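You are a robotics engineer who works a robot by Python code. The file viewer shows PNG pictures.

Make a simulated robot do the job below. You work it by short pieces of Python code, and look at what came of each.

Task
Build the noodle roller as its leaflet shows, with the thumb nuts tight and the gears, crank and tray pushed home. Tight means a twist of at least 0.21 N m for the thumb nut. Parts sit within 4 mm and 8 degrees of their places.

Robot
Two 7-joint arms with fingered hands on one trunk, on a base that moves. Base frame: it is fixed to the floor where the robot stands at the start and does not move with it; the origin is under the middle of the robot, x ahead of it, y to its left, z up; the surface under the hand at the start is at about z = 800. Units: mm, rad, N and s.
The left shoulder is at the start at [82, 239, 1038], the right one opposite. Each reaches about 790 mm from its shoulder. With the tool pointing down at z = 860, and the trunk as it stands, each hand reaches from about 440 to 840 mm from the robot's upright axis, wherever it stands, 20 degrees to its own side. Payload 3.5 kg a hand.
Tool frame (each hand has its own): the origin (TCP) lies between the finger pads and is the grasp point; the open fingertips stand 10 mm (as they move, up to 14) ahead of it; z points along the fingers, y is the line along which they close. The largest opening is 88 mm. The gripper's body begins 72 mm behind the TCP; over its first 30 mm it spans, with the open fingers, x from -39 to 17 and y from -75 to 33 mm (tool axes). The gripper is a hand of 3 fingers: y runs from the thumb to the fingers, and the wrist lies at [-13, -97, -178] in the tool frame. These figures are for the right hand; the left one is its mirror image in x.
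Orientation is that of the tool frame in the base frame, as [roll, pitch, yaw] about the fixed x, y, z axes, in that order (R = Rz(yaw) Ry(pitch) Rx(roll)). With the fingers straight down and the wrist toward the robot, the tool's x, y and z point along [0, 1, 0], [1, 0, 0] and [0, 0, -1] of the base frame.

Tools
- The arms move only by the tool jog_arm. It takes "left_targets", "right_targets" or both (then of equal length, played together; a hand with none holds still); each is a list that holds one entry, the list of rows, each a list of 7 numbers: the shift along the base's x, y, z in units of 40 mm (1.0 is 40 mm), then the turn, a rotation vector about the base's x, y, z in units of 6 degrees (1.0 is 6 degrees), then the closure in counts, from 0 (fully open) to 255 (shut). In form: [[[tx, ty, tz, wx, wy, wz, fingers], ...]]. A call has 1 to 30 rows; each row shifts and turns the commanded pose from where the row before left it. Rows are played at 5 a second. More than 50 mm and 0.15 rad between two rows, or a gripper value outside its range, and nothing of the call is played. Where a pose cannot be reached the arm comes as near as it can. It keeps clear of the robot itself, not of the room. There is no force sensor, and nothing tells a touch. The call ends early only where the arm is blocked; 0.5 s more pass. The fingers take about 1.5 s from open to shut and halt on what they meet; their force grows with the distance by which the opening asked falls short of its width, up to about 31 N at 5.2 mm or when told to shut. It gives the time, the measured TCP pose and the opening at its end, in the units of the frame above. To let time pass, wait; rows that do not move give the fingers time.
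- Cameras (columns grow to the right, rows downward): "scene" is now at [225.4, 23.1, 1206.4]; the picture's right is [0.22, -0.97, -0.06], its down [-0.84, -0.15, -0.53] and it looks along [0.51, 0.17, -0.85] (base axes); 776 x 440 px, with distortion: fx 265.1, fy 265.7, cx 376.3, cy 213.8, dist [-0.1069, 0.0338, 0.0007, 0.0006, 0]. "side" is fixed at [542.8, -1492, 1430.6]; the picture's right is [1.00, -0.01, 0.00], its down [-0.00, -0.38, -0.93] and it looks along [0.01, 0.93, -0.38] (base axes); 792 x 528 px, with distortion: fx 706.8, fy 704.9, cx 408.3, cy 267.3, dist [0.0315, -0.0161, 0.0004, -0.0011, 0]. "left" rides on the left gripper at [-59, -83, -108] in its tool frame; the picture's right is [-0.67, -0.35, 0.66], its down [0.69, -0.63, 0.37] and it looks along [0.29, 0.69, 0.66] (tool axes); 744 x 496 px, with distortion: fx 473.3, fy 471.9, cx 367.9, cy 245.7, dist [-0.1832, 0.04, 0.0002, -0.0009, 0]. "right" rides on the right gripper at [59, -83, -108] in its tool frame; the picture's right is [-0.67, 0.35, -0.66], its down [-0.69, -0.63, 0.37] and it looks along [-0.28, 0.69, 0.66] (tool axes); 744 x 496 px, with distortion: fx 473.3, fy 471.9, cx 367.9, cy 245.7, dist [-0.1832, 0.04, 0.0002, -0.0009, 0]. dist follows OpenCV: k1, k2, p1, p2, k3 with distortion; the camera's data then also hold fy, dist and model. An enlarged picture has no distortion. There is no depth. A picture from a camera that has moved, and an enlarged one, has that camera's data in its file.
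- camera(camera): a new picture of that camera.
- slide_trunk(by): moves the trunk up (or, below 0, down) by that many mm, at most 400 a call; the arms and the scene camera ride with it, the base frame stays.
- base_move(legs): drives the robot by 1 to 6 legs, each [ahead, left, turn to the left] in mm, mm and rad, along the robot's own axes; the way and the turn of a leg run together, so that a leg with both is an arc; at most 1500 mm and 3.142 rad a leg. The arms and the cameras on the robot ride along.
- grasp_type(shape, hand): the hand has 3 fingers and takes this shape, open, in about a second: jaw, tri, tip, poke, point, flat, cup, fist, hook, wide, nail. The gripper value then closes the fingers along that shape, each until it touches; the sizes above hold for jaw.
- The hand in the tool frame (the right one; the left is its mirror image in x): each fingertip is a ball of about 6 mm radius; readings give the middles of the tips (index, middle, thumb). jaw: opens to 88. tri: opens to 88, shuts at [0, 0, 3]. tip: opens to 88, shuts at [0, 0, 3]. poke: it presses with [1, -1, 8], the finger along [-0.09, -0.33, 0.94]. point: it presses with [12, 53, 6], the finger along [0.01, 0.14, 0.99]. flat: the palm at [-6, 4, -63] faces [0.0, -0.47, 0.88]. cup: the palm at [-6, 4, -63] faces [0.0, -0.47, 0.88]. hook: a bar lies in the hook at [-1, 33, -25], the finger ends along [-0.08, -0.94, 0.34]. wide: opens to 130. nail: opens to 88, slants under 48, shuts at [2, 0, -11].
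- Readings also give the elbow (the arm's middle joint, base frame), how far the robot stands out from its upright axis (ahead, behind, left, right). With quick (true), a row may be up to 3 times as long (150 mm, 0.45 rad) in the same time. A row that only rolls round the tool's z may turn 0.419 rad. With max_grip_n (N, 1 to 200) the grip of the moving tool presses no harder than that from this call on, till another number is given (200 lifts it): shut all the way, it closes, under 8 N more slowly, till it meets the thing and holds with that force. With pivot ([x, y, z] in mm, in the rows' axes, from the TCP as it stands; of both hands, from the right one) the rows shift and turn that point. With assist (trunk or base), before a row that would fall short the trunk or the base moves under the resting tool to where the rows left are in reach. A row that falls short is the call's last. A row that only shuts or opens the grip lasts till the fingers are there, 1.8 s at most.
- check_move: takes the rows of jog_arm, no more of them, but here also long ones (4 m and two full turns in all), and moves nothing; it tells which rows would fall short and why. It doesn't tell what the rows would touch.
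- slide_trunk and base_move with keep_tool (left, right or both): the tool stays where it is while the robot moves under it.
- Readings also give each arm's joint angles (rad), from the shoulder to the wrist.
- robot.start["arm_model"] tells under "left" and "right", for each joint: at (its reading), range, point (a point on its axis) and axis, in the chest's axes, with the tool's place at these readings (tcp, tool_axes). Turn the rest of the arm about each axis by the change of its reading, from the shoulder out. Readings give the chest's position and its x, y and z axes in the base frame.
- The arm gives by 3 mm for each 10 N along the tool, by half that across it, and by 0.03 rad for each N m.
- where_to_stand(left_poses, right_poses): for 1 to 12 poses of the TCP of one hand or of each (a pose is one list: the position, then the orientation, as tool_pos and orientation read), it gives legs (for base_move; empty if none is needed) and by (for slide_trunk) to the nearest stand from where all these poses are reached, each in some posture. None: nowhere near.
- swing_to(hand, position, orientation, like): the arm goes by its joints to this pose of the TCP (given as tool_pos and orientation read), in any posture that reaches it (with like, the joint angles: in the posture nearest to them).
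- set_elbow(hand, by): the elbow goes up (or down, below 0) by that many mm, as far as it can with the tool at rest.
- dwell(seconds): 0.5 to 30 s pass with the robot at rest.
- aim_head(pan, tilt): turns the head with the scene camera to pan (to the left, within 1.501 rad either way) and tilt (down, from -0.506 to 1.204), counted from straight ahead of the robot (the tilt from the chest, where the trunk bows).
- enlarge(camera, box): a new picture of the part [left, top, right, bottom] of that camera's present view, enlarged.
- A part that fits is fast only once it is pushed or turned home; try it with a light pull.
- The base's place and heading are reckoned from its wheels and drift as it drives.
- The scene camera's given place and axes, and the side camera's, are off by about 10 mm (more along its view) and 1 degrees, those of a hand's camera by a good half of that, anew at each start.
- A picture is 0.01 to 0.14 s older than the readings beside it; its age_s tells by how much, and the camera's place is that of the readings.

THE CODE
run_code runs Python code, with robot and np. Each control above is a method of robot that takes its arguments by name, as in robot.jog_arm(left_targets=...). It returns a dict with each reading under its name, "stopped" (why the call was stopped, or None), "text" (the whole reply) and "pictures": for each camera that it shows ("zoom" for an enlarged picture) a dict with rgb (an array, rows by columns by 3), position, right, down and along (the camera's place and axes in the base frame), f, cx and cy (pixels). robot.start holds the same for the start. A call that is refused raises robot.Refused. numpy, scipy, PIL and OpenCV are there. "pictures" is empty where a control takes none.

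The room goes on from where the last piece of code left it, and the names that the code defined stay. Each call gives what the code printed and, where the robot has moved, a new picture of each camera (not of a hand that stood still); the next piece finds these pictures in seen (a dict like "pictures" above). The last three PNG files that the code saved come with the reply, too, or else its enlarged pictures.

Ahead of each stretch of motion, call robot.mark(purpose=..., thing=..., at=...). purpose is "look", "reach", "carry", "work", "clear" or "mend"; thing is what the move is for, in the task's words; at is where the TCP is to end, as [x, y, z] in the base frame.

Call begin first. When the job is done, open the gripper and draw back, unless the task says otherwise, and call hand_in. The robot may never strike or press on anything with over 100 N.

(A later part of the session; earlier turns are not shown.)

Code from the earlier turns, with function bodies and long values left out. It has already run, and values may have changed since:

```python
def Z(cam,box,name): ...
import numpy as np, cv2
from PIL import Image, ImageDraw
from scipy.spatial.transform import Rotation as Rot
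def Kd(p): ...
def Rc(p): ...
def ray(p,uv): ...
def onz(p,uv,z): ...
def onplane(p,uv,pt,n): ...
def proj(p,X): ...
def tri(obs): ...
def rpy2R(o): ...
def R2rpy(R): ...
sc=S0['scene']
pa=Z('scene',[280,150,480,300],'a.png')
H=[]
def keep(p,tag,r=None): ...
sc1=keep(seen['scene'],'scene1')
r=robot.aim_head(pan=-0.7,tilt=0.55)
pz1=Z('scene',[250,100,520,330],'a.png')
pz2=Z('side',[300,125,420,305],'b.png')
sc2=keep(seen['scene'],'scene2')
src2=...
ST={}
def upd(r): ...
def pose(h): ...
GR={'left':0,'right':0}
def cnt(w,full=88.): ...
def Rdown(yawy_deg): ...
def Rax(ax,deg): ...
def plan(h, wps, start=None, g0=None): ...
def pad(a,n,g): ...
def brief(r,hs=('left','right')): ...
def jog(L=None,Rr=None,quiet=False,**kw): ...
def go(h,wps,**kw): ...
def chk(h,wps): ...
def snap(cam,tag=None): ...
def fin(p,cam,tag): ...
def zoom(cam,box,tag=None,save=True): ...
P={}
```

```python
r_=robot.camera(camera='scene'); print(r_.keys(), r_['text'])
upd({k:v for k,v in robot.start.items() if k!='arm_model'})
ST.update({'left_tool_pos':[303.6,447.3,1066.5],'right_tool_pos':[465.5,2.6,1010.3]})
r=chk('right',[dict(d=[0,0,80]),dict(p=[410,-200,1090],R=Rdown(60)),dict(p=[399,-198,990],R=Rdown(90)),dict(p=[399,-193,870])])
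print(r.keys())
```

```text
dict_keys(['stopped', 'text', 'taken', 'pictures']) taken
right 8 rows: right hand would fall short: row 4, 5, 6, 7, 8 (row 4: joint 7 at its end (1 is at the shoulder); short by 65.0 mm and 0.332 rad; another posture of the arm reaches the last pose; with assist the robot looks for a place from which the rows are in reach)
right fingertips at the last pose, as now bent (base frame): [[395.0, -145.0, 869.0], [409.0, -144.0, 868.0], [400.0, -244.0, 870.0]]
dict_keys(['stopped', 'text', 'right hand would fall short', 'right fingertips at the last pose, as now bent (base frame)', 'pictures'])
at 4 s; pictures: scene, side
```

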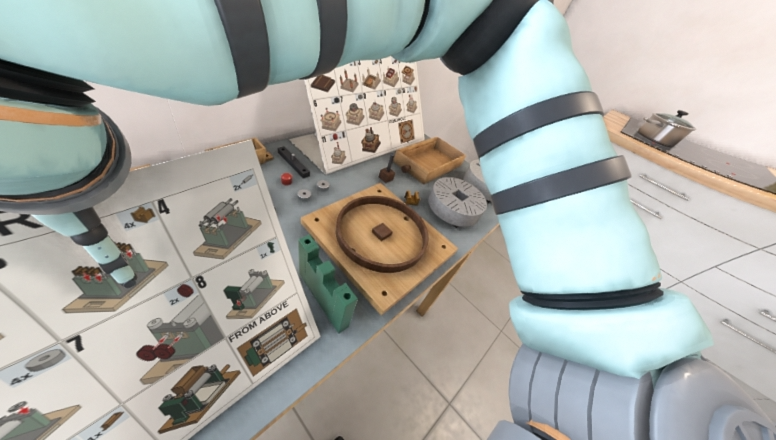

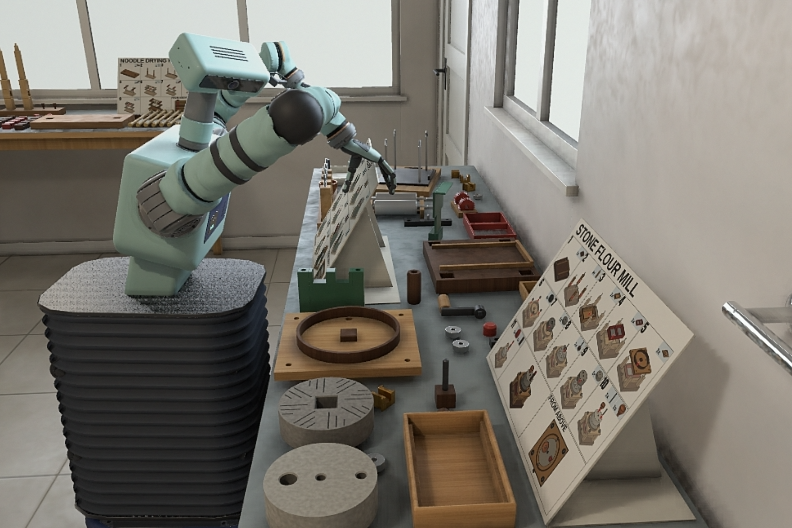

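```python
src3 = r'''
AM=robot.start['arm_model']
def fk(h,q,jac=False):
    m=AM[h]; R=np.eye(3); t=np.zeros(3); pts=[];axs=[]
    for i in range(7):
        a=np.array(m['axis'][i]); a=a/np.linalg.norm(a); c=np.array(m['point'][i])
        pts.append(R@c+t); axs.append(R@a)
        Ri=cv2.Rodrigues(a*(q[i]-m['at'][i]))[0]
        t=R@(c-Ri@c)+t; R=R@Ri
    p=R@np.array(m['tcp'])+t; T=np.array(m['tool_axes']).T; U,_,Vt=np.linalg.svd(T); Rt=R@(U@Vt)
    if not jac: return p,Rt,pts
    J=np.array([np.r_[np.cross(a,p-c),a*200] for a,c in zip(axs,pts)]).T
    return p,Rt,pts,J
def chest(shift=(0,0,0)):
    C=np.array(ST['chest axes']).T; U,_,Vt=np.linalg.svd(C)
    return np.array(ST['chest position'])+np.array(shift),U@Vt
def ik(h,p,R,q0,ch=None,it=60,null=0.0):
    cp,C=ch or chest(); pl=C.T@(np.array(p)-cp); Rl=C.T@R
    rg=np.array(AM[h]['range']); q=np.array(q0,float); mid=rg.mean(1); half=(rg[:,1]-rg[:,0])/2
    for k in range(it):
        pp,RR,pts,J=fk(h,q,True)
        e=np.r_[pl-pp,200*cv2.Rodrigues(Rl@RR.T)[0].ravel()]
        Ji=J.T@np.linalg.inv(J@J.T+25*np.eye(6))
        dq=Ji@e
        if null and k<it-12:
            u=(q-mid)/half; dq+=(np.eye(7)-Ji@J)@(-null*u**5)
        m=np.abs(dq).max()
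        if m>0.3: dq*=0.3/m
        q=np.clip(q+dq,rg[:,0]+0.02,rg[:,1]-0.02)
        if not null and np.linalg.norm(e)<0.1: break
    pp,RR,pts=fk(h,q); e=np.r_[pl-pp,200*cv2.Rodrigues(Rl@RR.T)[0].ravel()]
    marg=np.minimum(q-rg[:,0],rg[:,1]-q).min()
    return q,np.linalg.norm(e),marg,C@pts[3]+cp
def allik(h,p,R,ch=None,n=30,seed=0,show=True):
    rng=np.random.default_rng(seed); rg=np.array(AM[h]['range']); S=[]
    for i in range(n):
        q,e,m,el=ik(h,p,R,rng.uniform(rg[:,0],rg[:,1]),ch,it=70,null=0.5)
        if e<1 and not any(np.abs(q-s[0]).max()<0.5 for s in S): S.append((q,m,el))
    S.sort(key=lambda s:-s[1])
    if show:
        for q,m,el in S: print('   q',q.round(2),'marg %.2f'%m,'elbow',el.round(0))
    return S
'''
open('lib3.py','w').write(src3); exec(src3)
for h in('left','right'):
    p,R,pts=fk(h,ST[h+'_joint angles']); cp,C=chest(); print(C@p+cp,ST[h+'_tool_pos'],C@pts[3]+cp,ST[h+'_elbow'])
for yy in (-90,-45,0,45,90,135):
    print('frameR yaw',yy); allik('right',[399,-193,870],Rdown(yy))
print('base shifted right 200')
for yy in (0,45,90):
    print('frameR yaw',yy); allik('right',[399,-193,870],Rdown(yy),chest((0,-200,0)))
```

```text
[ 300.237  445.664 1067.715] [303.6, 447.3, 1066.5] [  -8.542  526.836 1063.488] [-6.7, 526.8, 1064.4]
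[ 464.39     2.16  1012.721] [465.5, 2.6, 1010.3] [ 359.71  -296.534 1221.661] [360.5, -296.2, 1224.5]
frameR yaw -90
   q [ 2.31  0.97 -1.94  2.27 -2.01  2.03 -0.67] marg 0.25 elbow [ 360. -341. 1195.]
   q [ 2.22  1.   -1.84  2.27  2.53 -2.15 -2.37] marg 0.25 elbow [ 365. -352. 1176.]
frameR yaw -45
frameR yaw 0
frameR yaw 45
   q [-0.41  2.17  0.63  2.44  1.57 -0.57  0.72] marg 0.07 elbow [ 194. -483. 1175.]
   q [-0.15  2.33  0.32  2.46 -1.81  0.36 -2.59] marg 0.06 elbow [ 195. -454. 1215.]
frameR yaw 90
   q [ 0.85  1.39 -0.4   2.24  2.32 -1.44 -0.19] marg 0.27 elbow [ 235. -511.  996.]
   q [ 0.97  1.49 -0.57  2.25 -1.53  1.29  2.13] marg 0.26 elbow [ 233. -514. 1029.]
   q [-0.51  2.32  0.64  2.15 -0.66  0.75  1.7 ] marg 0.25 elbow [ 225. -457. 1189.]
   q [ 1.5   1.65 -1.23  2.27 -1.29  1.02  2.08] marg 0.24 elbow [ 232. -508. 1098.]
   q [ 2.49 -0.26  2.39  2.26 -0.72 -2.31 -2.09] marg 0.15 elbow [ 327.  -35. 1149.]
   q [ 2.52 -0.22  2.44  2.26  0.76  2.23 -0.59] marg 0.13 elbow [ 326.  -40. 1161.]
frameR yaw 135
   q [ 1.4   1.35 -1.02  2.02 -1.43  1.73  1.21] marg 0.49 elbow [ 297. -477. 1048.]
   q [ 1.82  1.42 -1.55  2.03 -1.19  1.5   1.14] marg 0.48 elbow [ 297. -468. 1112.]
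   q [ 2.5  -0.27  2.45  2.01  0.36  2.29 -1.11] marg 0.11 elbow [ 324.  -30. 1147.]
   q [ 1.36  1.34 -0.96  2.02  2.77 -1.76 -0.84] marg 0.09 elbow [ 298. -477. 1040.]
   q [ 2.44 -0.33  2.37  2.02 -0.98 -2.43 -2.52] marg 0.07 elbow [ 324.  -22. 1127.]
   q [-0.76  2.52  0.89  1.87 -0.79  1.36  0.86] marg 0.05 elbow [ 281. -416. 1180.]
base shifted right 200
frameR yaw 0
   q [ 2.41  0.61 -1.81  2.3  -2.36  1.52 -1.3 ] marg 0.21 elbow [ 373. -428. 1215.]
   q [ 2.26  0.64 -1.69  2.31  1.71 -1.71  2.75] marg 0.21 elbow [ 391. -445. 1180.]
   q [ 1.62  0.52 -1.12  2.3   2.84  2.75 -2.46] marg 0.02 elbow [ 415. -465.  995.]
frameR yaw 45
   q [ 1.66  0.85 -1.19  2.37  1.46 -1.57  1.61] marg 0.14 elbow [ 396. -552. 1038.]
   q [ 2.15  0.91 -1.69  2.37 -2.44  1.09 -2.01] marg 0.14 elbow [ 381. -532. 1160.]
frameR yaw 90
   q [ 1.28  0.7  -0.74  2.15 -2.24  1.65  2.61] marg 0.36 elbow [ 374. -548.  928.]
   q [ 1.68  0.95 -1.23  2.16  1.88 -1.06  0.29] marg 0.35 elbow [ 385. -576. 1052.]
   q [ 2.57  0.79 -2.27  2.15 -0.2   0.2   2.  ] marg 0.30 elbow [ 342. -482. 1250.]
   q [ 2.69  0.68 -2.43  2.15 -2.29 -0.27 -1.89] marg 0.14 elbow [ 325. -444. 1275.]
at 4 s; pictures: none, as the robot has not moved
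```

```python
def track(h,poses,q0,ch,null=0.15,show=True):
    q=np.array(q0,float); worst=9; we=0; out=[]
    p0,R0,_=fk(h,q); p0=ch[1]@p0+ch[0]; R0=ch[1]@R0
    for p1,R1 in poses:
        p1=np.array(p1,float); rv=Rot.from_matrix(R1@R0.T).as_rotvec()
        n=int(max(1,np.linalg.norm(p1-p0)/40,np.linalg.norm(rv)/0.15))
        for i in range(1,n+1):
            q,e,m,el=ik(h,p0+(p1-p0)*i/n,Rot.from_rotvec(rv*i/n).as_matrix()@R0,q,ch,it=18,null=null)
            worst=min(worst,m); we=max(we,e)
        p0,R0=p1,R1; out.append((q.copy(),el))
    if show: print(h,'worst marg %.2f err %.1f'%(worst,we),'q',q.round(2),'elb',el.round(0))
    return q,worst,we
for dx,dy,dz in [(0,-350,100),(0,-350,200),(-80,-350,100),(-80,-350,200),(0,-250,150)]:
    ch=chest((dx,dy,dz)); print(dx,dy,dz)
    track('right',[([399,-198,1000],Rdown(90)),([399,-193,870],Rdown(90)),([399,-193,1180],Rdown(90))],ST['right_joint angles'],ch)
    track('left',[([500,-400,1150],Rdown(-51)),([513,-512,808],Rdown(-51))],ST['left_joint angles'],ch)
```

```text
0 -350 100
right worst marg 0.02 err 109.6 q [ 2.24  0.52 -1.11  1.52 -1.56  1.38 -2.98] elb [ 391. -562. 1280.]
left worst marg 0.02 err 415.6 q [-1.13  2.55  1.3   1.91  0.87 -0.89  1.76] elb [ 305.   71. 1226.]
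0 -350 200
right worst marg 0.02 err 5.8 q [ 2.95  0.33 -2.31  1.71 -2.38 -0.62 -1.12] elb [ 259. -481. 1506.]
left worst marg 0.02 err 491.4 q [-1.13  2.55  1.12  1.92  0.51 -0.95  2.13] elb [ 304.   74. 1322.]
-80 -350 100
right worst marg 0.02 err 184.0 q [ 2.22  0.42 -1.12  1.11 -1.55  1.51 -2.98] elb [ 314. -533. 1266.]
left worst marg 0.02 err 449.7 q [-1.13  2.55  1.29  1.69  0.97 -0.69  1.5 ] elb [ 224.   71. 1226.]
-80 -350 200
right worst marg 0.02 err 155.7 q [ 2.06  0.46 -1.24  1.35 -1.56  1.24 -2.98] elb [ 331. -556. 1321.]
left worst marg 0.02 err 519.5 q [-1.13  2.55  1.12  1.71  0.52 -0.7   1.95] elb [ 224.   74. 1322.]
0 -250 150
right worst marg 0.02 err 43.9 q [ 2.95  0.72 -2.31  1.91 -2.73 -0.7  -0.92] elb [ 261. -495. 1474.]
left worst marg 0.02 err 563.4 q [-1.13  2.55  1.28  1.96  0.8  -1.18  2.12] elb [ 304.  171. 1276.]
at 4 s; pictures: none, as the robot has not moved
```

```python
for dx,dy,dz in [(0,-350,100),(-80,-350,100)]:
    ch=chest((dx,dy,dz)); print('=====',dx,dy,dz)
    print('R frameR'); allik('right',[399,-193,870],Rdown(90),ch)
    print('L bush4'); allik('left',[513,-512,808],Rdown(-51),ch)
for dx,dy,dz in [(0,800,100)]:
    ch=chest((dx,dy,dz)); print('=====',dx,dy,dz)
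    print('R place left'); allik('right',[574,877,900],Rdown(80),ch)
    print('R place right high'); allik('right',[547,727,1050],Rdown(80),ch)
    print('R pick frameL'); allik('right',[385,650,870],Rdown(10),ch)
    print('L pick frameL'); allik('left',[385,650,870],Rdown(10),ch)
```

```text
===== 0 -350 100
R frameR
   q [ 1.66  0.4  -1.4   1.72  1.53 -0.95  0.4 ] marg 0.79 elbow [ 415. -575. 1086.]
   q [ 1.08  0.07 -0.78  1.71  1.4  -1.76  0.32] marg 0.47 elbow [ 327. -536.  926.]
   q [ 2.37  0.22 -2.18  1.71  0.52  0.04  1.56] marg 0.39 elbow [ 376. -473. 1267.]
   q [ 2.4   0.19 -2.21  1.71 -2.06 -0.07 -2.06] marg 0.36 elbow [ 371. -466. 1271.]
   q [ 1.22  0.2  -0.94  1.71 -2.6   1.54  2.59] marg 0.26 elbow [ 361. -559.  962.]
   q [ 2.15  0.34 -1.93  1.72 -1.64  0.31 -2.93] marg 0.08 elbow [ 407. -521. 1218.]
L bush4
   q [ 1.46  0.23 -1.28  1.37  1.09 -1.12  0.96] marg 0.64 elbow [ 392. -152. 1018.]
   q [ 1.79  0.26 -1.71  1.37 -2.36  0.77 -2.36] marg 0.50 elbow [ 413. -173. 1107.]
===== -80 -350 100
R frameR
   q [ 1.5   0.3  -1.13  1.41  1.69 -1.18  0.06] marg 0.70 elbow [ 322. -563. 1040.]
   q [ 1.36  0.21 -0.92  1.4  -2.36  1.4   2.41] marg 0.50 elbow [ 302. -551.  998.]
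   q [ 2.22  0.25 -2.13  1.4  -0.3   0.34  2.07] marg 0.43 elbow [ 317. -494. 1227.]
   q [ 2.38  0.11 -2.4   1.4  -2.28 -0.42 -1.61] marg 0.17 elbow [ 289. -448. 1254.]
L bush4
   q [ 1.45  0.09 -1.05  0.93  1.18 -1.04  0.5 ] marg 0.49 elbow [ 301. -192. 1015.]
   q [ 1.85  0.14 -1.85  0.93 -1.71  0.55 -2.83] marg 0.17 elbow [ 324. -210. 1111.]
   q [ 1.39  0.04 -0.9   0.93 -2.66  1.12  2.98] marg 0.02 elbow [ 291. -198.  998.]
===== 0 800 100
R place left
   q [ 1.46  0.42 -0.92  1.29  1.75 -1.33 -0.01] marg 0.82 elbow [ 403.  548. 1043.]
   q [ 2.05  0.51 -1.93  1.29 -0.84  0.59  2.3 ] marg 0.64 elbow [ 416.  571. 1202.]
   q [ 1.63  0.52 -1.23  1.29 -1.8   1.07  2.48] marg 0.52 elbow [ 415.  538. 1094.]
   q [ 2.33  0.29 -2.49  1.28 -2.41 -0.56 -1.4 ] marg 0.07 elbow [ 390.  647. 1259.]
   q [ 1.23 -0.38  0.34  1.27  2.53  2.2   1.35] marg 0.02 elbow [311. 722. 967.]
R place right high
   q [ 1.53  0.92 -0.76  1.66  2.21 -1.61  0.13] marg 0.65 elbow [ 380.  417. 1122.]
   q [ 1.77  1.06 -1.15  1.67 -1.54  1.3   2.35] marg 0.65 elbow [ 369.  404. 1187.]
   q [ 2.53 -0.37  2.29  1.66  1.03  2.27  0.28] marg 0.03 elbow [ 305.  790. 1243.]
   q [ 2.53 -0.37  2.28  1.66 -0.46 -2.27 -1.22] marg 0.03 elbow [ 305.  790. 1242.]
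R pick frameL
L pick frameL
   q [ 2.32 -0.03 -1.85  1.68 -2.25  1.55 -1.16] marg 0.37 elbow [ 354.  859. 1228.]
   q [ 2.26 -0.01 -1.81  1.68  1.78 -1.64  2.91] marg 0.09 elbow [ 363.  867. 1215.]
at 4 s; pictures: none, as the robot has not moved
```

```python
print('edge',onz(pa,(110,263),800),onz(pa,(240,443),800),onz(sc1,(286,239),800),onz(sc1,(442,440),800),onz(sc2,(498,222),800),onz(sc2,(270,427),800))
print('far corner',onz(pa,(457,84),800))
def swingsim(h,q0,q1,ch):
    cp,C=ch
    for s in np.linspace(0,1,9):
        q=np.array(q0)*(1-s)+np.array(q1)*s; p,R,pts=fk(h,q)
        print('  %.2f'%s,'tcp',(C@p+cp).round(0),'wrist',(C@pts[5]+cp).round(0),'elb',(C@pts[3]+cp).round(0),'z',(C@R[:,2]).round(2))
ch=chest((0,-350,120))
q,e,m,el=ik('right',[399,-215,1110],Rdown(90),[1.66,0.4,-1.4,1.72,1.53,-0.95,0.4],ch,null=0.3);print(q,e,m)
swingsim('right',ST['right_joint angles'],q,ch)
ql,e,m,el=ik('left',[480,-400,1150],Rdown(-51),[1.46,0.23,-1.28,1.37,1.09,-1.12,0.96],ch,null=0.3);print(ql,e,m)
swingsim('left',ST['left_joint angles'],ql,ch)
```

```text
edge [ 216.134 1039.731  800.   ] [235.994 614.372 800.   ] [ 220.041 1040.812  800.   ] [260.686 237.517 800.   ] [ 332.994 -683.578  800.   ] [280.905 -42.968 800.   ]
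far corner [ 802.221 1071.936  800.   ]
[ 1.872  0.489 -0.946  1.768  2.046 -1.49   0.567] 1.3704451988861812e-13 0.7450448426323115
  0.00 tcp [ 464. -348. 1133.] wrist [ 367. -361. 1310.] elb [ 360. -647. 1342.] z [ 0.  0. -1.]
  0.12 tcp [ 380. -271. 1121.] wrist [ 370. -351. 1307.] elb [ 372. -637. 1327.] z [-0.44  0.35 -0.83]
  0.25 tcp [ 310. -202. 1172.] wrist [ 374. -342. 1305.] elb [ 382. -629. 1310.] z [-0.69  0.65 -0.33]
  0.38 tcp [ 298. -152. 1257.] wrist [ 378. -333. 1302.] elb [ 392. -620. 1293.] z [-0.5   0.83  0.26]
  0.50 tcp [ 353. -127. 1320.] wrist [ 382. -327. 1300.] elb [ 400. -612. 1274.] z [0.05 0.84 0.53]
  0.62 tcp [ 433. -124. 1316.] wrist [ 388. -321. 1297.] elb [ 407. -605. 1255.] z [0.61 0.74 0.29]
  0.75 tcp [ 481. -139. 1248.] wrist [ 395. -317. 1295.] elb [ 413. -597. 1235.] z [ 0.79  0.54 -0.29]
  0.88 tcp [ 464. -169. 1163.] wrist [ 403. -314. 1292.] elb [ 417. -590. 1214.] z [ 0.5   0.29 -0.81]
  1.00 tcp [ 399. -215. 1110.] wrist [ 412. -312. 1288.] elb [ 420. -583. 1193.] z [ 0.  0. -1.]
[ 1.977  0.776 -1.015  1.838  1.954 -1.578  1.143] 2.1516660708764903e-13 0.6753181783112334
  0.00 tcp [ 300.   96. 1188.] wrist [ 203.  108. 1365.] elb [  -9.  177. 1183.] z [ 0.  0. -1.]
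  0.12 tcp [ 330.   98. 1153.] wrist [ 223.  148. 1318.] elb [  16.  183. 1122.] z [ 0.06 -0.22 -0.97]
  0.25 tcp [ 378.   73. 1123.] wrist [ 270.  161. 1270.] elb [  66.  181. 1069.] z [ 0.07 -0.42 -0.91]
  0.38 tcp [ 433.   17. 1106.] wrist [ 337.  139. 1237.] elb [ 136.  168. 1034.] z [ 0.02 -0.56 -0.83]
  0.50 tcp [ 480.  -68. 1109.] wrist [ 407.   79. 1229.] elb [ 215.  143. 1025.] z [-0.08 -0.61 -0.78]
  0.62 tcp [ 506. -168. 1126.] wrist [ 459.  -13. 1248.] elb [ 293.  106. 1046.] z [-0.18 -0.57 -0.8 ]
  0.75 tcp [ 506. -268. 1144.] wrist [ 478. -121. 1281.] elb [ 356.   60. 1094.] z [-0.23 -0.44 -0.87]
  0.88 tcp [ 490. -349. 1151.] wrist [ 463. -228. 1312.] elb [ 394.    8. 1164.] z [-0.17 -0.24 -0.96]
  1.00 tcp [ 480. -400. 1150.] wrist [ 429. -317. 1328.] elb [ 401.  -43. 1245.] z [ 0. -0. -1.]
at 4 s; pictures: none, as the robot has not moved
```

```python
robot.mark(purpose='reach',thing='side frame on the right',at=[399,-215,1110])
r=upd(robot.slide_trunk(by=150)); brief(r); print(ST['chest axes'],ST['trunk travel left (down, up)'])
if not r['stopped'] and ST['right_tool_pos'][2]>1120:
    r=upd(robot.base_move(legs=[[0,-350,0]])); brief(r)
    r=upd(robot.aim_head(pan=0.0,tilt=0.85))
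```

```text
left p [ 304.5  447.7 1213.6] y [ 1.    -0.002 -0.003] z [-0.003  0.001 -1.   ] w 87.8 q [-0.86  1.53  1.54  2.09  2.31 -1.76  0.91] elb [ -28.  532. 1248.]
right p [ 469.     3.3 1158.8] y [ 1.     0.002 -0.004] z [-0.004  0.003 -1.   ] w 87.6 q [ 2.23  0.76 -1.66  1.85 -2.08  1.48 -1.97] elb [ 297. -286. 1400.]
t 6.1 base [1.0, -1.7, 0.003] chest [-2.5, 1.3, 1198.7]
[[0.996, -0.0002, -0.0898], [0.0, 1.0, -0.0015], [0.0898, 0.0015, 0.996]] [-275.0, 180.0]
left p [ 301.7  107.1 1216.1] y [ 1.     0.006 -0.002] z [-0.002  0.004 -1.   ] w 87.8 q [-0.86  1.53  1.55  2.09  2.31 -1.77  0.91] elb [ -35.  190. 1251.]
right p [ 467.6 -338.1 1160.6] y [ 1.     0.009 -0.001] z [-0.001  0.003 -1.   ] w 87.6 q [ 2.23  0.76 -1.66  1.85 -2.08  1.48 -1.97] elb [ 300. -623. 1397.]
t 8.9 base [1.2, -342.4, 0.007] chest [-0.6, -342.7, 1198.5]
at 10 s; pictures: scene, right, left, side
```

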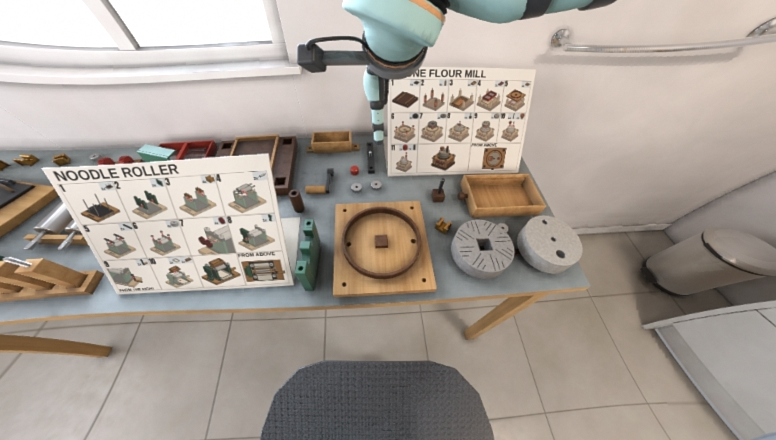

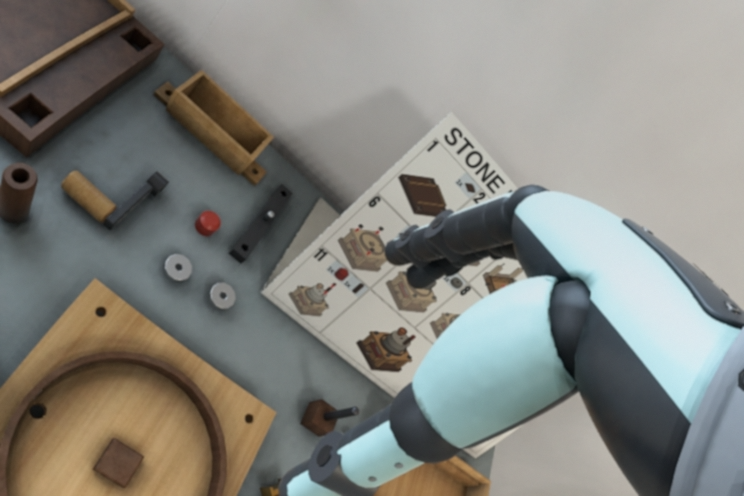

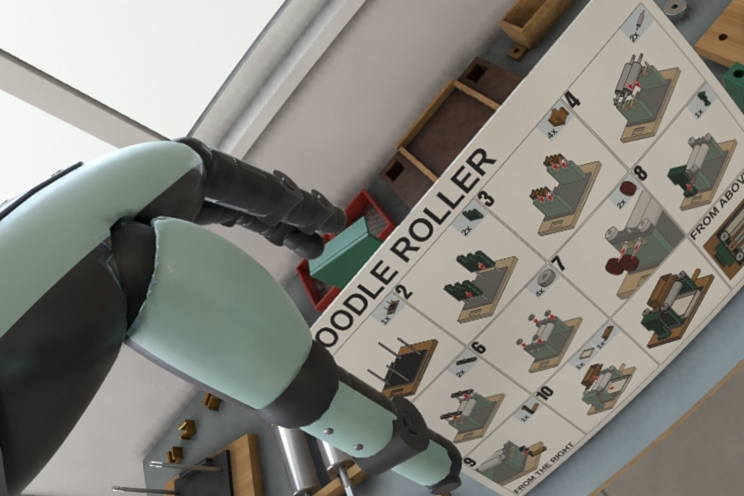

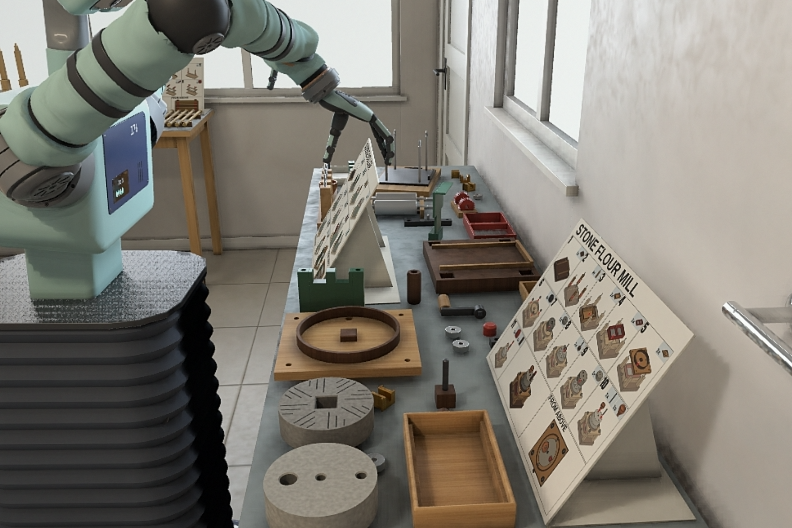

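```python
def grab(tag,cams=('scene','left','right')):
    for c in cams: snap(c,tag+'_'+c)
grab('a1',('scene','left','right','side'))
zoom('scene',[265,195,355,300],'z1'); zoom('scene',[415,200,475,245],'z2'); zoom('right',[30,50,330,330],'z3');
```

```text
at 10 s; pictures: z1.png, z2.png, z3.png
```

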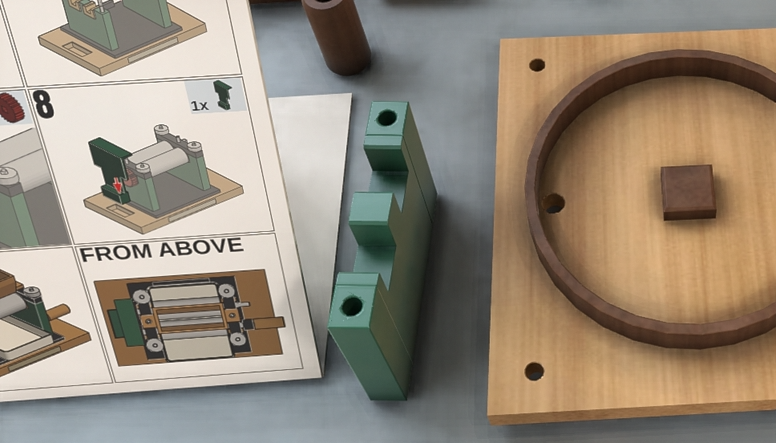

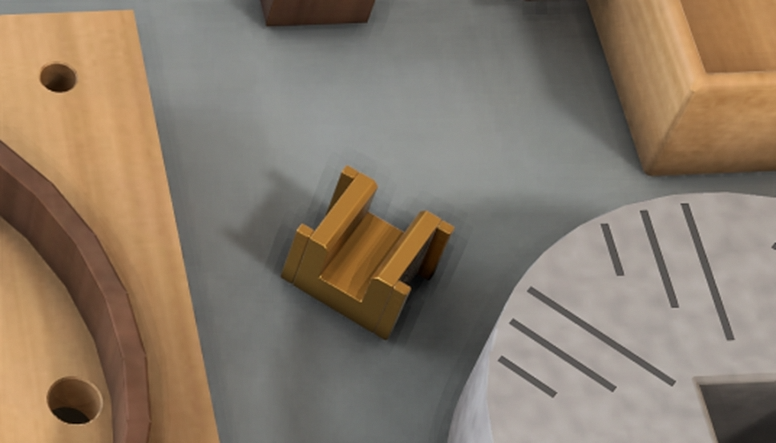

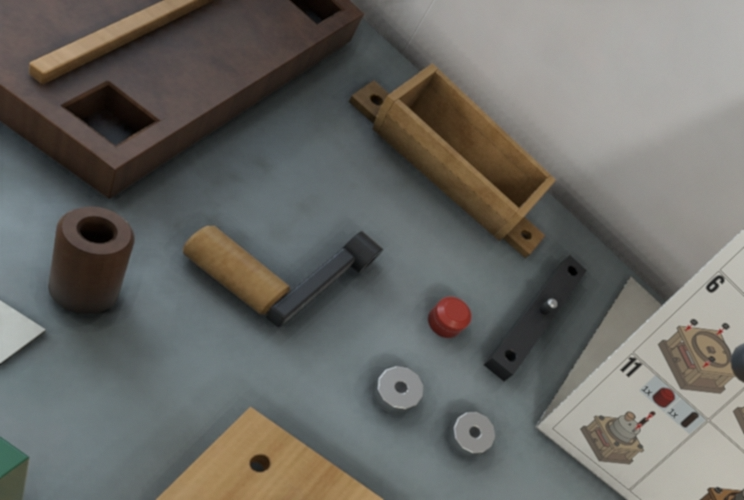

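```python
z1=P['z1']; z2=P['z2']
print('holes',onz(z1,(352,305),896),onz(z1,(387,117),896))
print('top corners',[onz(z1,uv,896).round(1) for uv in [(328,326),(369,327),(406,101),(372,101)]])
print('bottom',[onz(z1,uv,800).round(1) for uv in [(371,400),(405,400),(437,197)]])
print('leaf',onz(z1,(321,378),800))
print('bush bottom',[onz(z2,uv,800).round(1) for uv in [(282,277),(386,340)]])
for z in(822,824,826):
    c=[onz(z2,uv,z) for uv in [(298,228),(402,294),(454,229),(349,167)]]
    print(z,[x.round(1) for x in c],np.mean(c,0).round(1),np.linalg.norm(c[0]-c[1]),np.linalg.norm(c[1]-c[2]),np.degrees(np.arctan2(*(c[2]-c[1]+c[3]-c[0])[[1,0]])))
zoom('right',[300,170,440,320],'z3'); zoom('scene',[385,65,540,180],'z4');zoom('scene',[150,130,330,200],'z5');
```

```text
holes [ 345.682 -186.57   896.   ] [ 455.498 -185.946  896.   ]
top corners [array([ 334.8, -177. ,  896. ]), array([ 334.5, -196.7,  896. ]), array([ 466.2, -194.7,  896. ]), array([ 466., -176.,  896.])]
bottom [array([ 333.3, -176.9,  800. ]), array([ 333.5, -195.5,  800. ]), array([ 461.2, -196.1,  800. ])]
leaf [ 345.521 -147.096  800.   ]
bush bottom [array([ 506.7, -492.3,  800. ]), array([ 486.9, -517.6,  800. ])]
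822 [array([ 507.8, -492.7,  822. ]), array([ 487.3, -517.1,  822. ]), array([ 507.9, -534. ,  822. ]), array([ 527.8, -509. ,  822. ])] [ 507.7 -513.2  822. ] 31.895210404694055 26.5711697553683 -39.23046283980681
824 [array([ 506.5, -492.2,  824. ]), array([ 486. , -516.5,  824. ]), array([ 506.5, -533.3,  824. ]), array([ 526.4, -508.4,  824. ])] [ 506.3 -512.6  824. ] 31.782066699817516 26.476912324522775 -39.2304628398069
826 [array([ 505.1, -491.6,  826. ]), array([ 484.7, -515.9,  826. ]), array([ 505.1, -532.6,  826. ]), array([ 524.9, -507.8,  826. ])] [ 505. -512.  826.] 31.66892299494105 26.382654893677266 -39.23046283980671
at 10 s; pictures: z3.png, z4.png, z5.png
```

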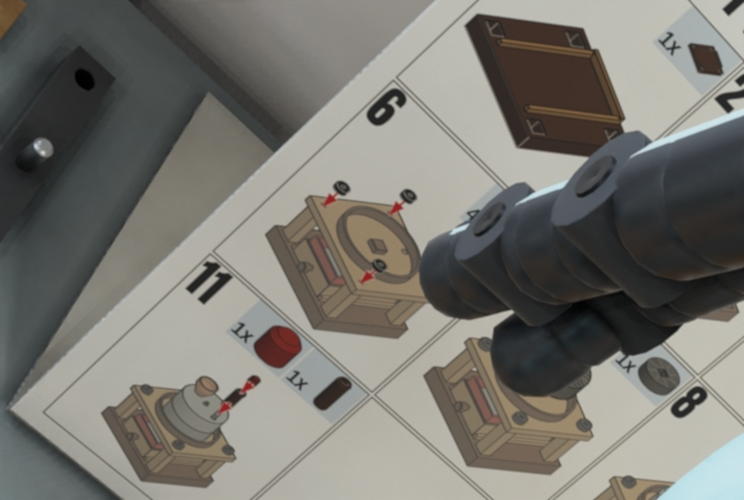

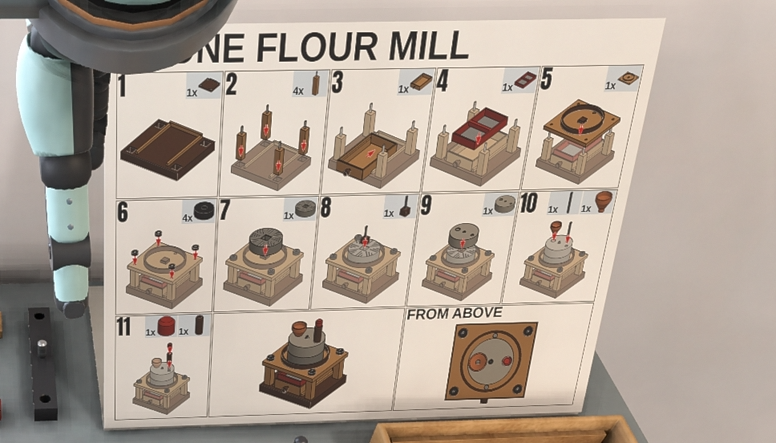

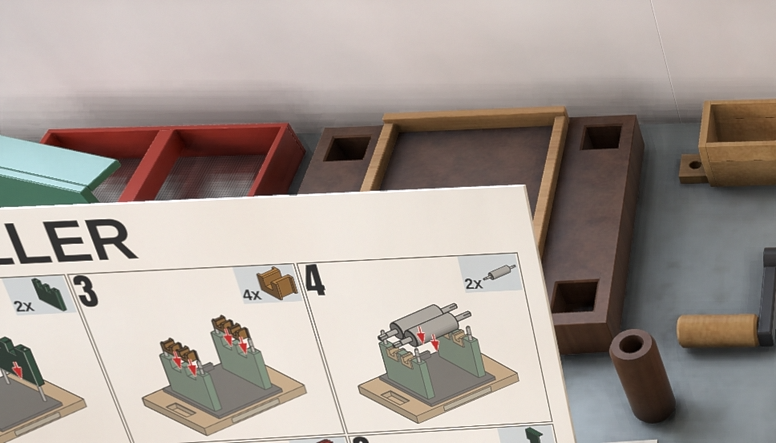

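```python
ch=chest()
q,e,m,el=ik('right',[400,-215,1090],Rdown(90),[1.66,0.4,-1.4,1.72,1.53,-0.95,0.4],ch,null=0.3);print(q,e,m)
swingsim('right',ST['right_joint angles'],q,ch)
track('right',[([400,-186,870],Rdown(90)),([400,-190,1200],Rdown(90))],q,ch)
print('L bush4'); allik('left',[506,-512,808],Rdown(-39),ch)
print('L bush4 low'); allik('left',[506,-512,808],Rdown(-39),(np.array([40,-342,1100.]),Rax([0,1,0],12)));
```

```text
[ 1.54   0.426 -1.004  1.627  1.96  -1.401  0.311] 2.624202766216312e-13 0.8276248454616932
  0.00 tcp [ 464. -337. 1162.] wrist [ 367. -351. 1340.] elb [ 297. -623. 1400.] z [ 0.  0. -1.]
  0.12 tcp [ 389. -249. 1149.] wrist [ 370. -340. 1329.] elb [ 312. -617. 1379.] z [-0.4   0.43 -0.81]
  0.25 tcp [ 337. -173. 1197.] wrist [ 374. -330. 1320.] elb [ 326. -611. 1356.] z [-0.56  0.77 -0.29]
  0.38 tcp [ 344. -126. 1270.] wrist [ 377. -322. 1311.] elb [ 337. -605. 1332.] z [-0.32  0.91  0.27]
  0.50 tcp [ 404. -114. 1314.] wrist [ 382. -316. 1303.] elb [ 347. -601. 1306.] z [0.23 0.83 0.51]
  0.62 tcp [ 476. -129. 1294.] wrist [ 388. -311. 1295.] elb [ 354. -596. 1280.] z [0.75 0.61 0.26]
  0.75 tcp [ 509. -155. 1220.] wrist [ 395. -309. 1286.] elb [ 358. -592. 1253.] z [ 0.88  0.37 -0.3 ]
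  0.88 tcp [ 478. -184. 1137.] wrist [ 403. -309. 1278.] elb [ 361. -589. 1225.] z [ 0.56  0.17 -0.81]
  1.00 tcp [ 400. -215. 1090.] wrist [ 413. -312. 1268.] elb [ 360. -585. 1197.] z [ 0.  0. -1.]
right worst marg 0.60 err 0.0 q [ 1.76  0.34 -0.86  1.41  2.16 -1.61  0.38] elb [ 356. -543. 1260.]
L bush4
   q [ 1.25 -0.04 -1.35  0.87  0.99 -0.89  0.94] marg 0.36 elbow [ 307. -201. 1072.]
   q [ 1.58 -0.07 -1.97  0.87 -2.08  0.55 -2.24] marg 0.33 elbow [ 322. -230. 1142.]
L bush4 low
   q [ 1.45  0.18 -1.24  1.37  1.09 -1.31  1.25] marg 0.58 elbow [ 377. -161. 1001.]
   q [ 1.87  0.21 -1.77  1.37 -2.34  0.87 -2.11] marg 0.52 elbow [ 392. -188. 1114.]
at 10 s; pictures: none, as the robot has not moved
```

```python
robot.mark(purpose='reach',thing='side frame on the right',at=[400,-186,872])
r=upd(robot.swing_to(hand='right',position=[400,-215,1090],orientation=[float(x) for x in R2rpy(Rdown(90))],like=[float(x) for x in q])); brief(r,['right'])
grab('a2',('right',))
if not r['stopped']:
    go('right',[dict(p=[400,-200,985],R=Rdown(90),g=cnt(38),v=22)])
    grab('a3',('scene','right','side'))
    print(ST['right_fingertips'])
```

```text
right p [ 399.4 -214.7 1090.1] y [ 0.005  1.    -0.001] z [ 0.002 -0.001 -1.   ] w 87.6 q [ 1.56  0.44 -1.02  1.64  1.96 -1.38  0.32] elb [ 363. -588. 1205.]
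t 15.2 base [1.2, -342.2, 0.007] chest [-0.8, -340.3, 1199.0]
right p [ 399.5 -201.8  985.8] y [-0.01   1.    -0.003] z [-0.002 -0.003 -1.   ] w 37.6 q [ 1.36  0.34 -1.1   1.59  1.74 -1.27  0.21] elb [ 352. -576. 1131.]
t 16.7 base [1.2, -342.2, 0.007] chest [-0.6, -340.3, 1198.6]
[[3.8, 22.2, 3.0], [-8.4, 22.9, 2.9], [1.2, -23.5, 0.8]]
at 17 s; pictures: scene, right, side
```

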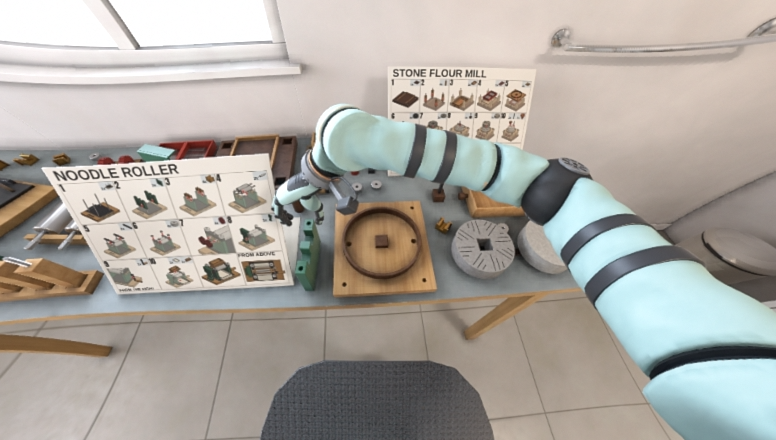

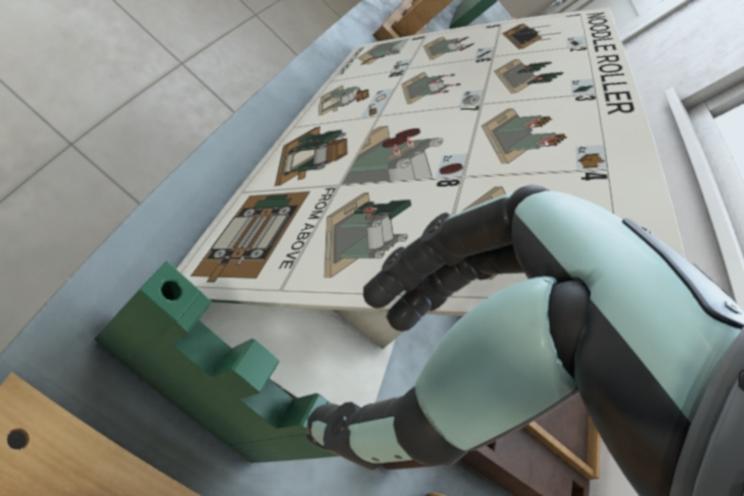

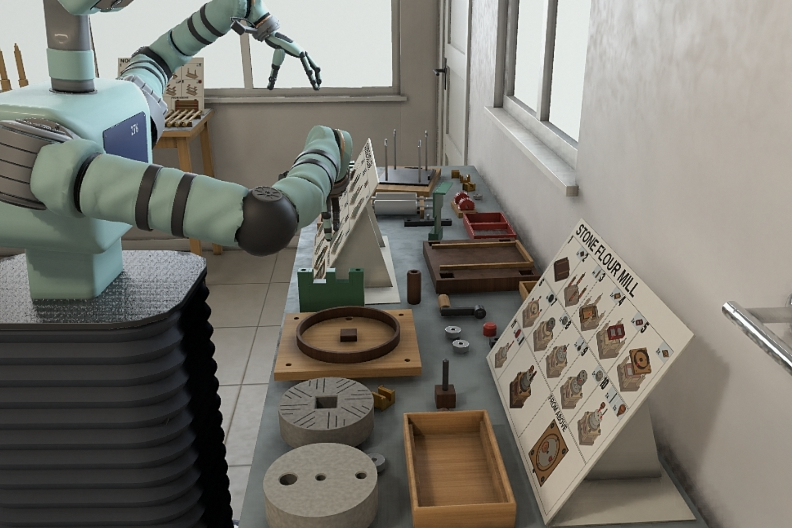

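```python
def mark(p,X,name=None,col=(255,0,0),img=None,r=3,lines=None):
    im=img if img is not None else Image.fromarray(p['rgb']).copy(); d=ImageDraw.Draw(im)
    if X is not None and len(X):
        for u,v in proj(p,X): d.line([u-r,v,u+r,v],fill=col); d.line([u,v-r,u,v+r],fill=col)
    for a,b in lines or []:
        s=np.linspace(0,1,8)[:,None]; uv=proj(p,np.array(a)*(1-s)+np.array(b)*s); d.line([tuple(x) for x in uv],fill=col)
    if name: im.save(name+'.png')
    return im
def tips(h,st=None):
    st=st or ST; return np.array(st[h+'_fingertips'])@rpy2R(st[h+'_orientation']).T+np.array(st[h+'_tool_pos'])
z=zoom('scene',[255,160,365,240],'z1',False); mark(z,tips('right'),'z1')
z=zoom('right',[80,240,440,480],'z2',False); mark(z,np.vstack([tips('right'),[[345.7,-186.5,896],[455.5,-186,896]]]),'z2')
Image.fromarray(P['a2_right']['rgb']).save('z3.png')
```

```text
at 17 s; pictures: z1.png, z2.png, z3.png
```

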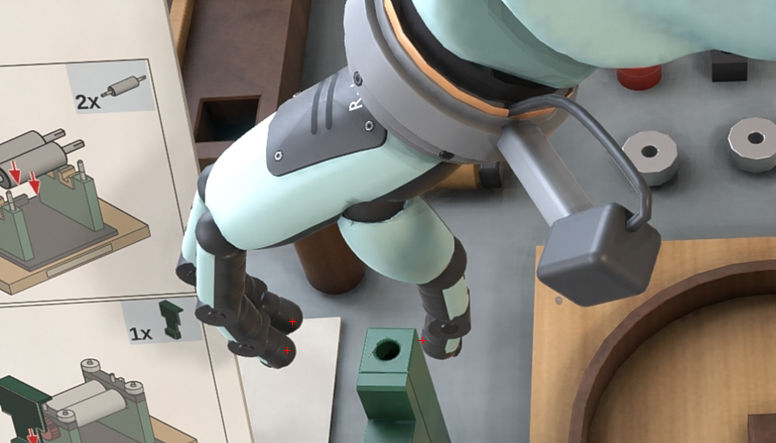

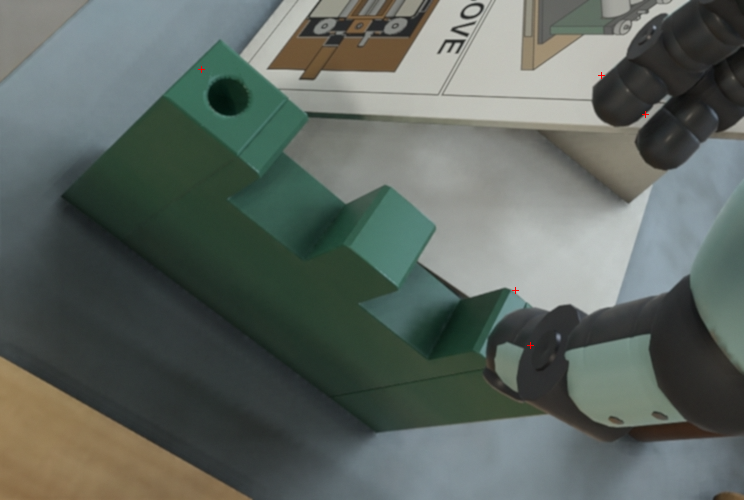

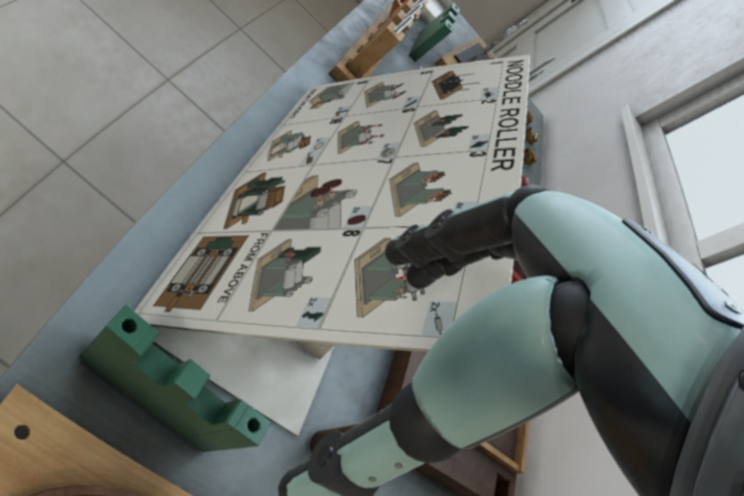

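```python
def circ(p,X,rad,im,col=(255,0,0)):
    d=ImageDraw.Draw(im)
    for x in np.atleast_2d(X):
        u,v=proj(p,x)[0]; rr=rad*p['f']/((x-p['position'])@np.array(p['along'])); d.ellipse([u-rr,v-rr,u+rr,v+rr],outline=col)
    return im
r=upd(robot.dwell(seconds=0.5)) if False else None
z=zoom('scene',[268,195,335,233],'z1',False); circ(z,tips('right'),6,mark(z,tips('right'))).save('z1.png')
z=zoom('right',[340,235,480,335],'z2',False); circ(z,tips('right'),6,mark(z,tips('right'))).save('z2.png')
z=zoom('left',[250,160,500,496],'z3',False); circ(z,tips('left'),6,mark(z,tips('left'))).save('z3.png')
```

```text
at 17 s; pictures: z1.png, z2.png, z3.png
```

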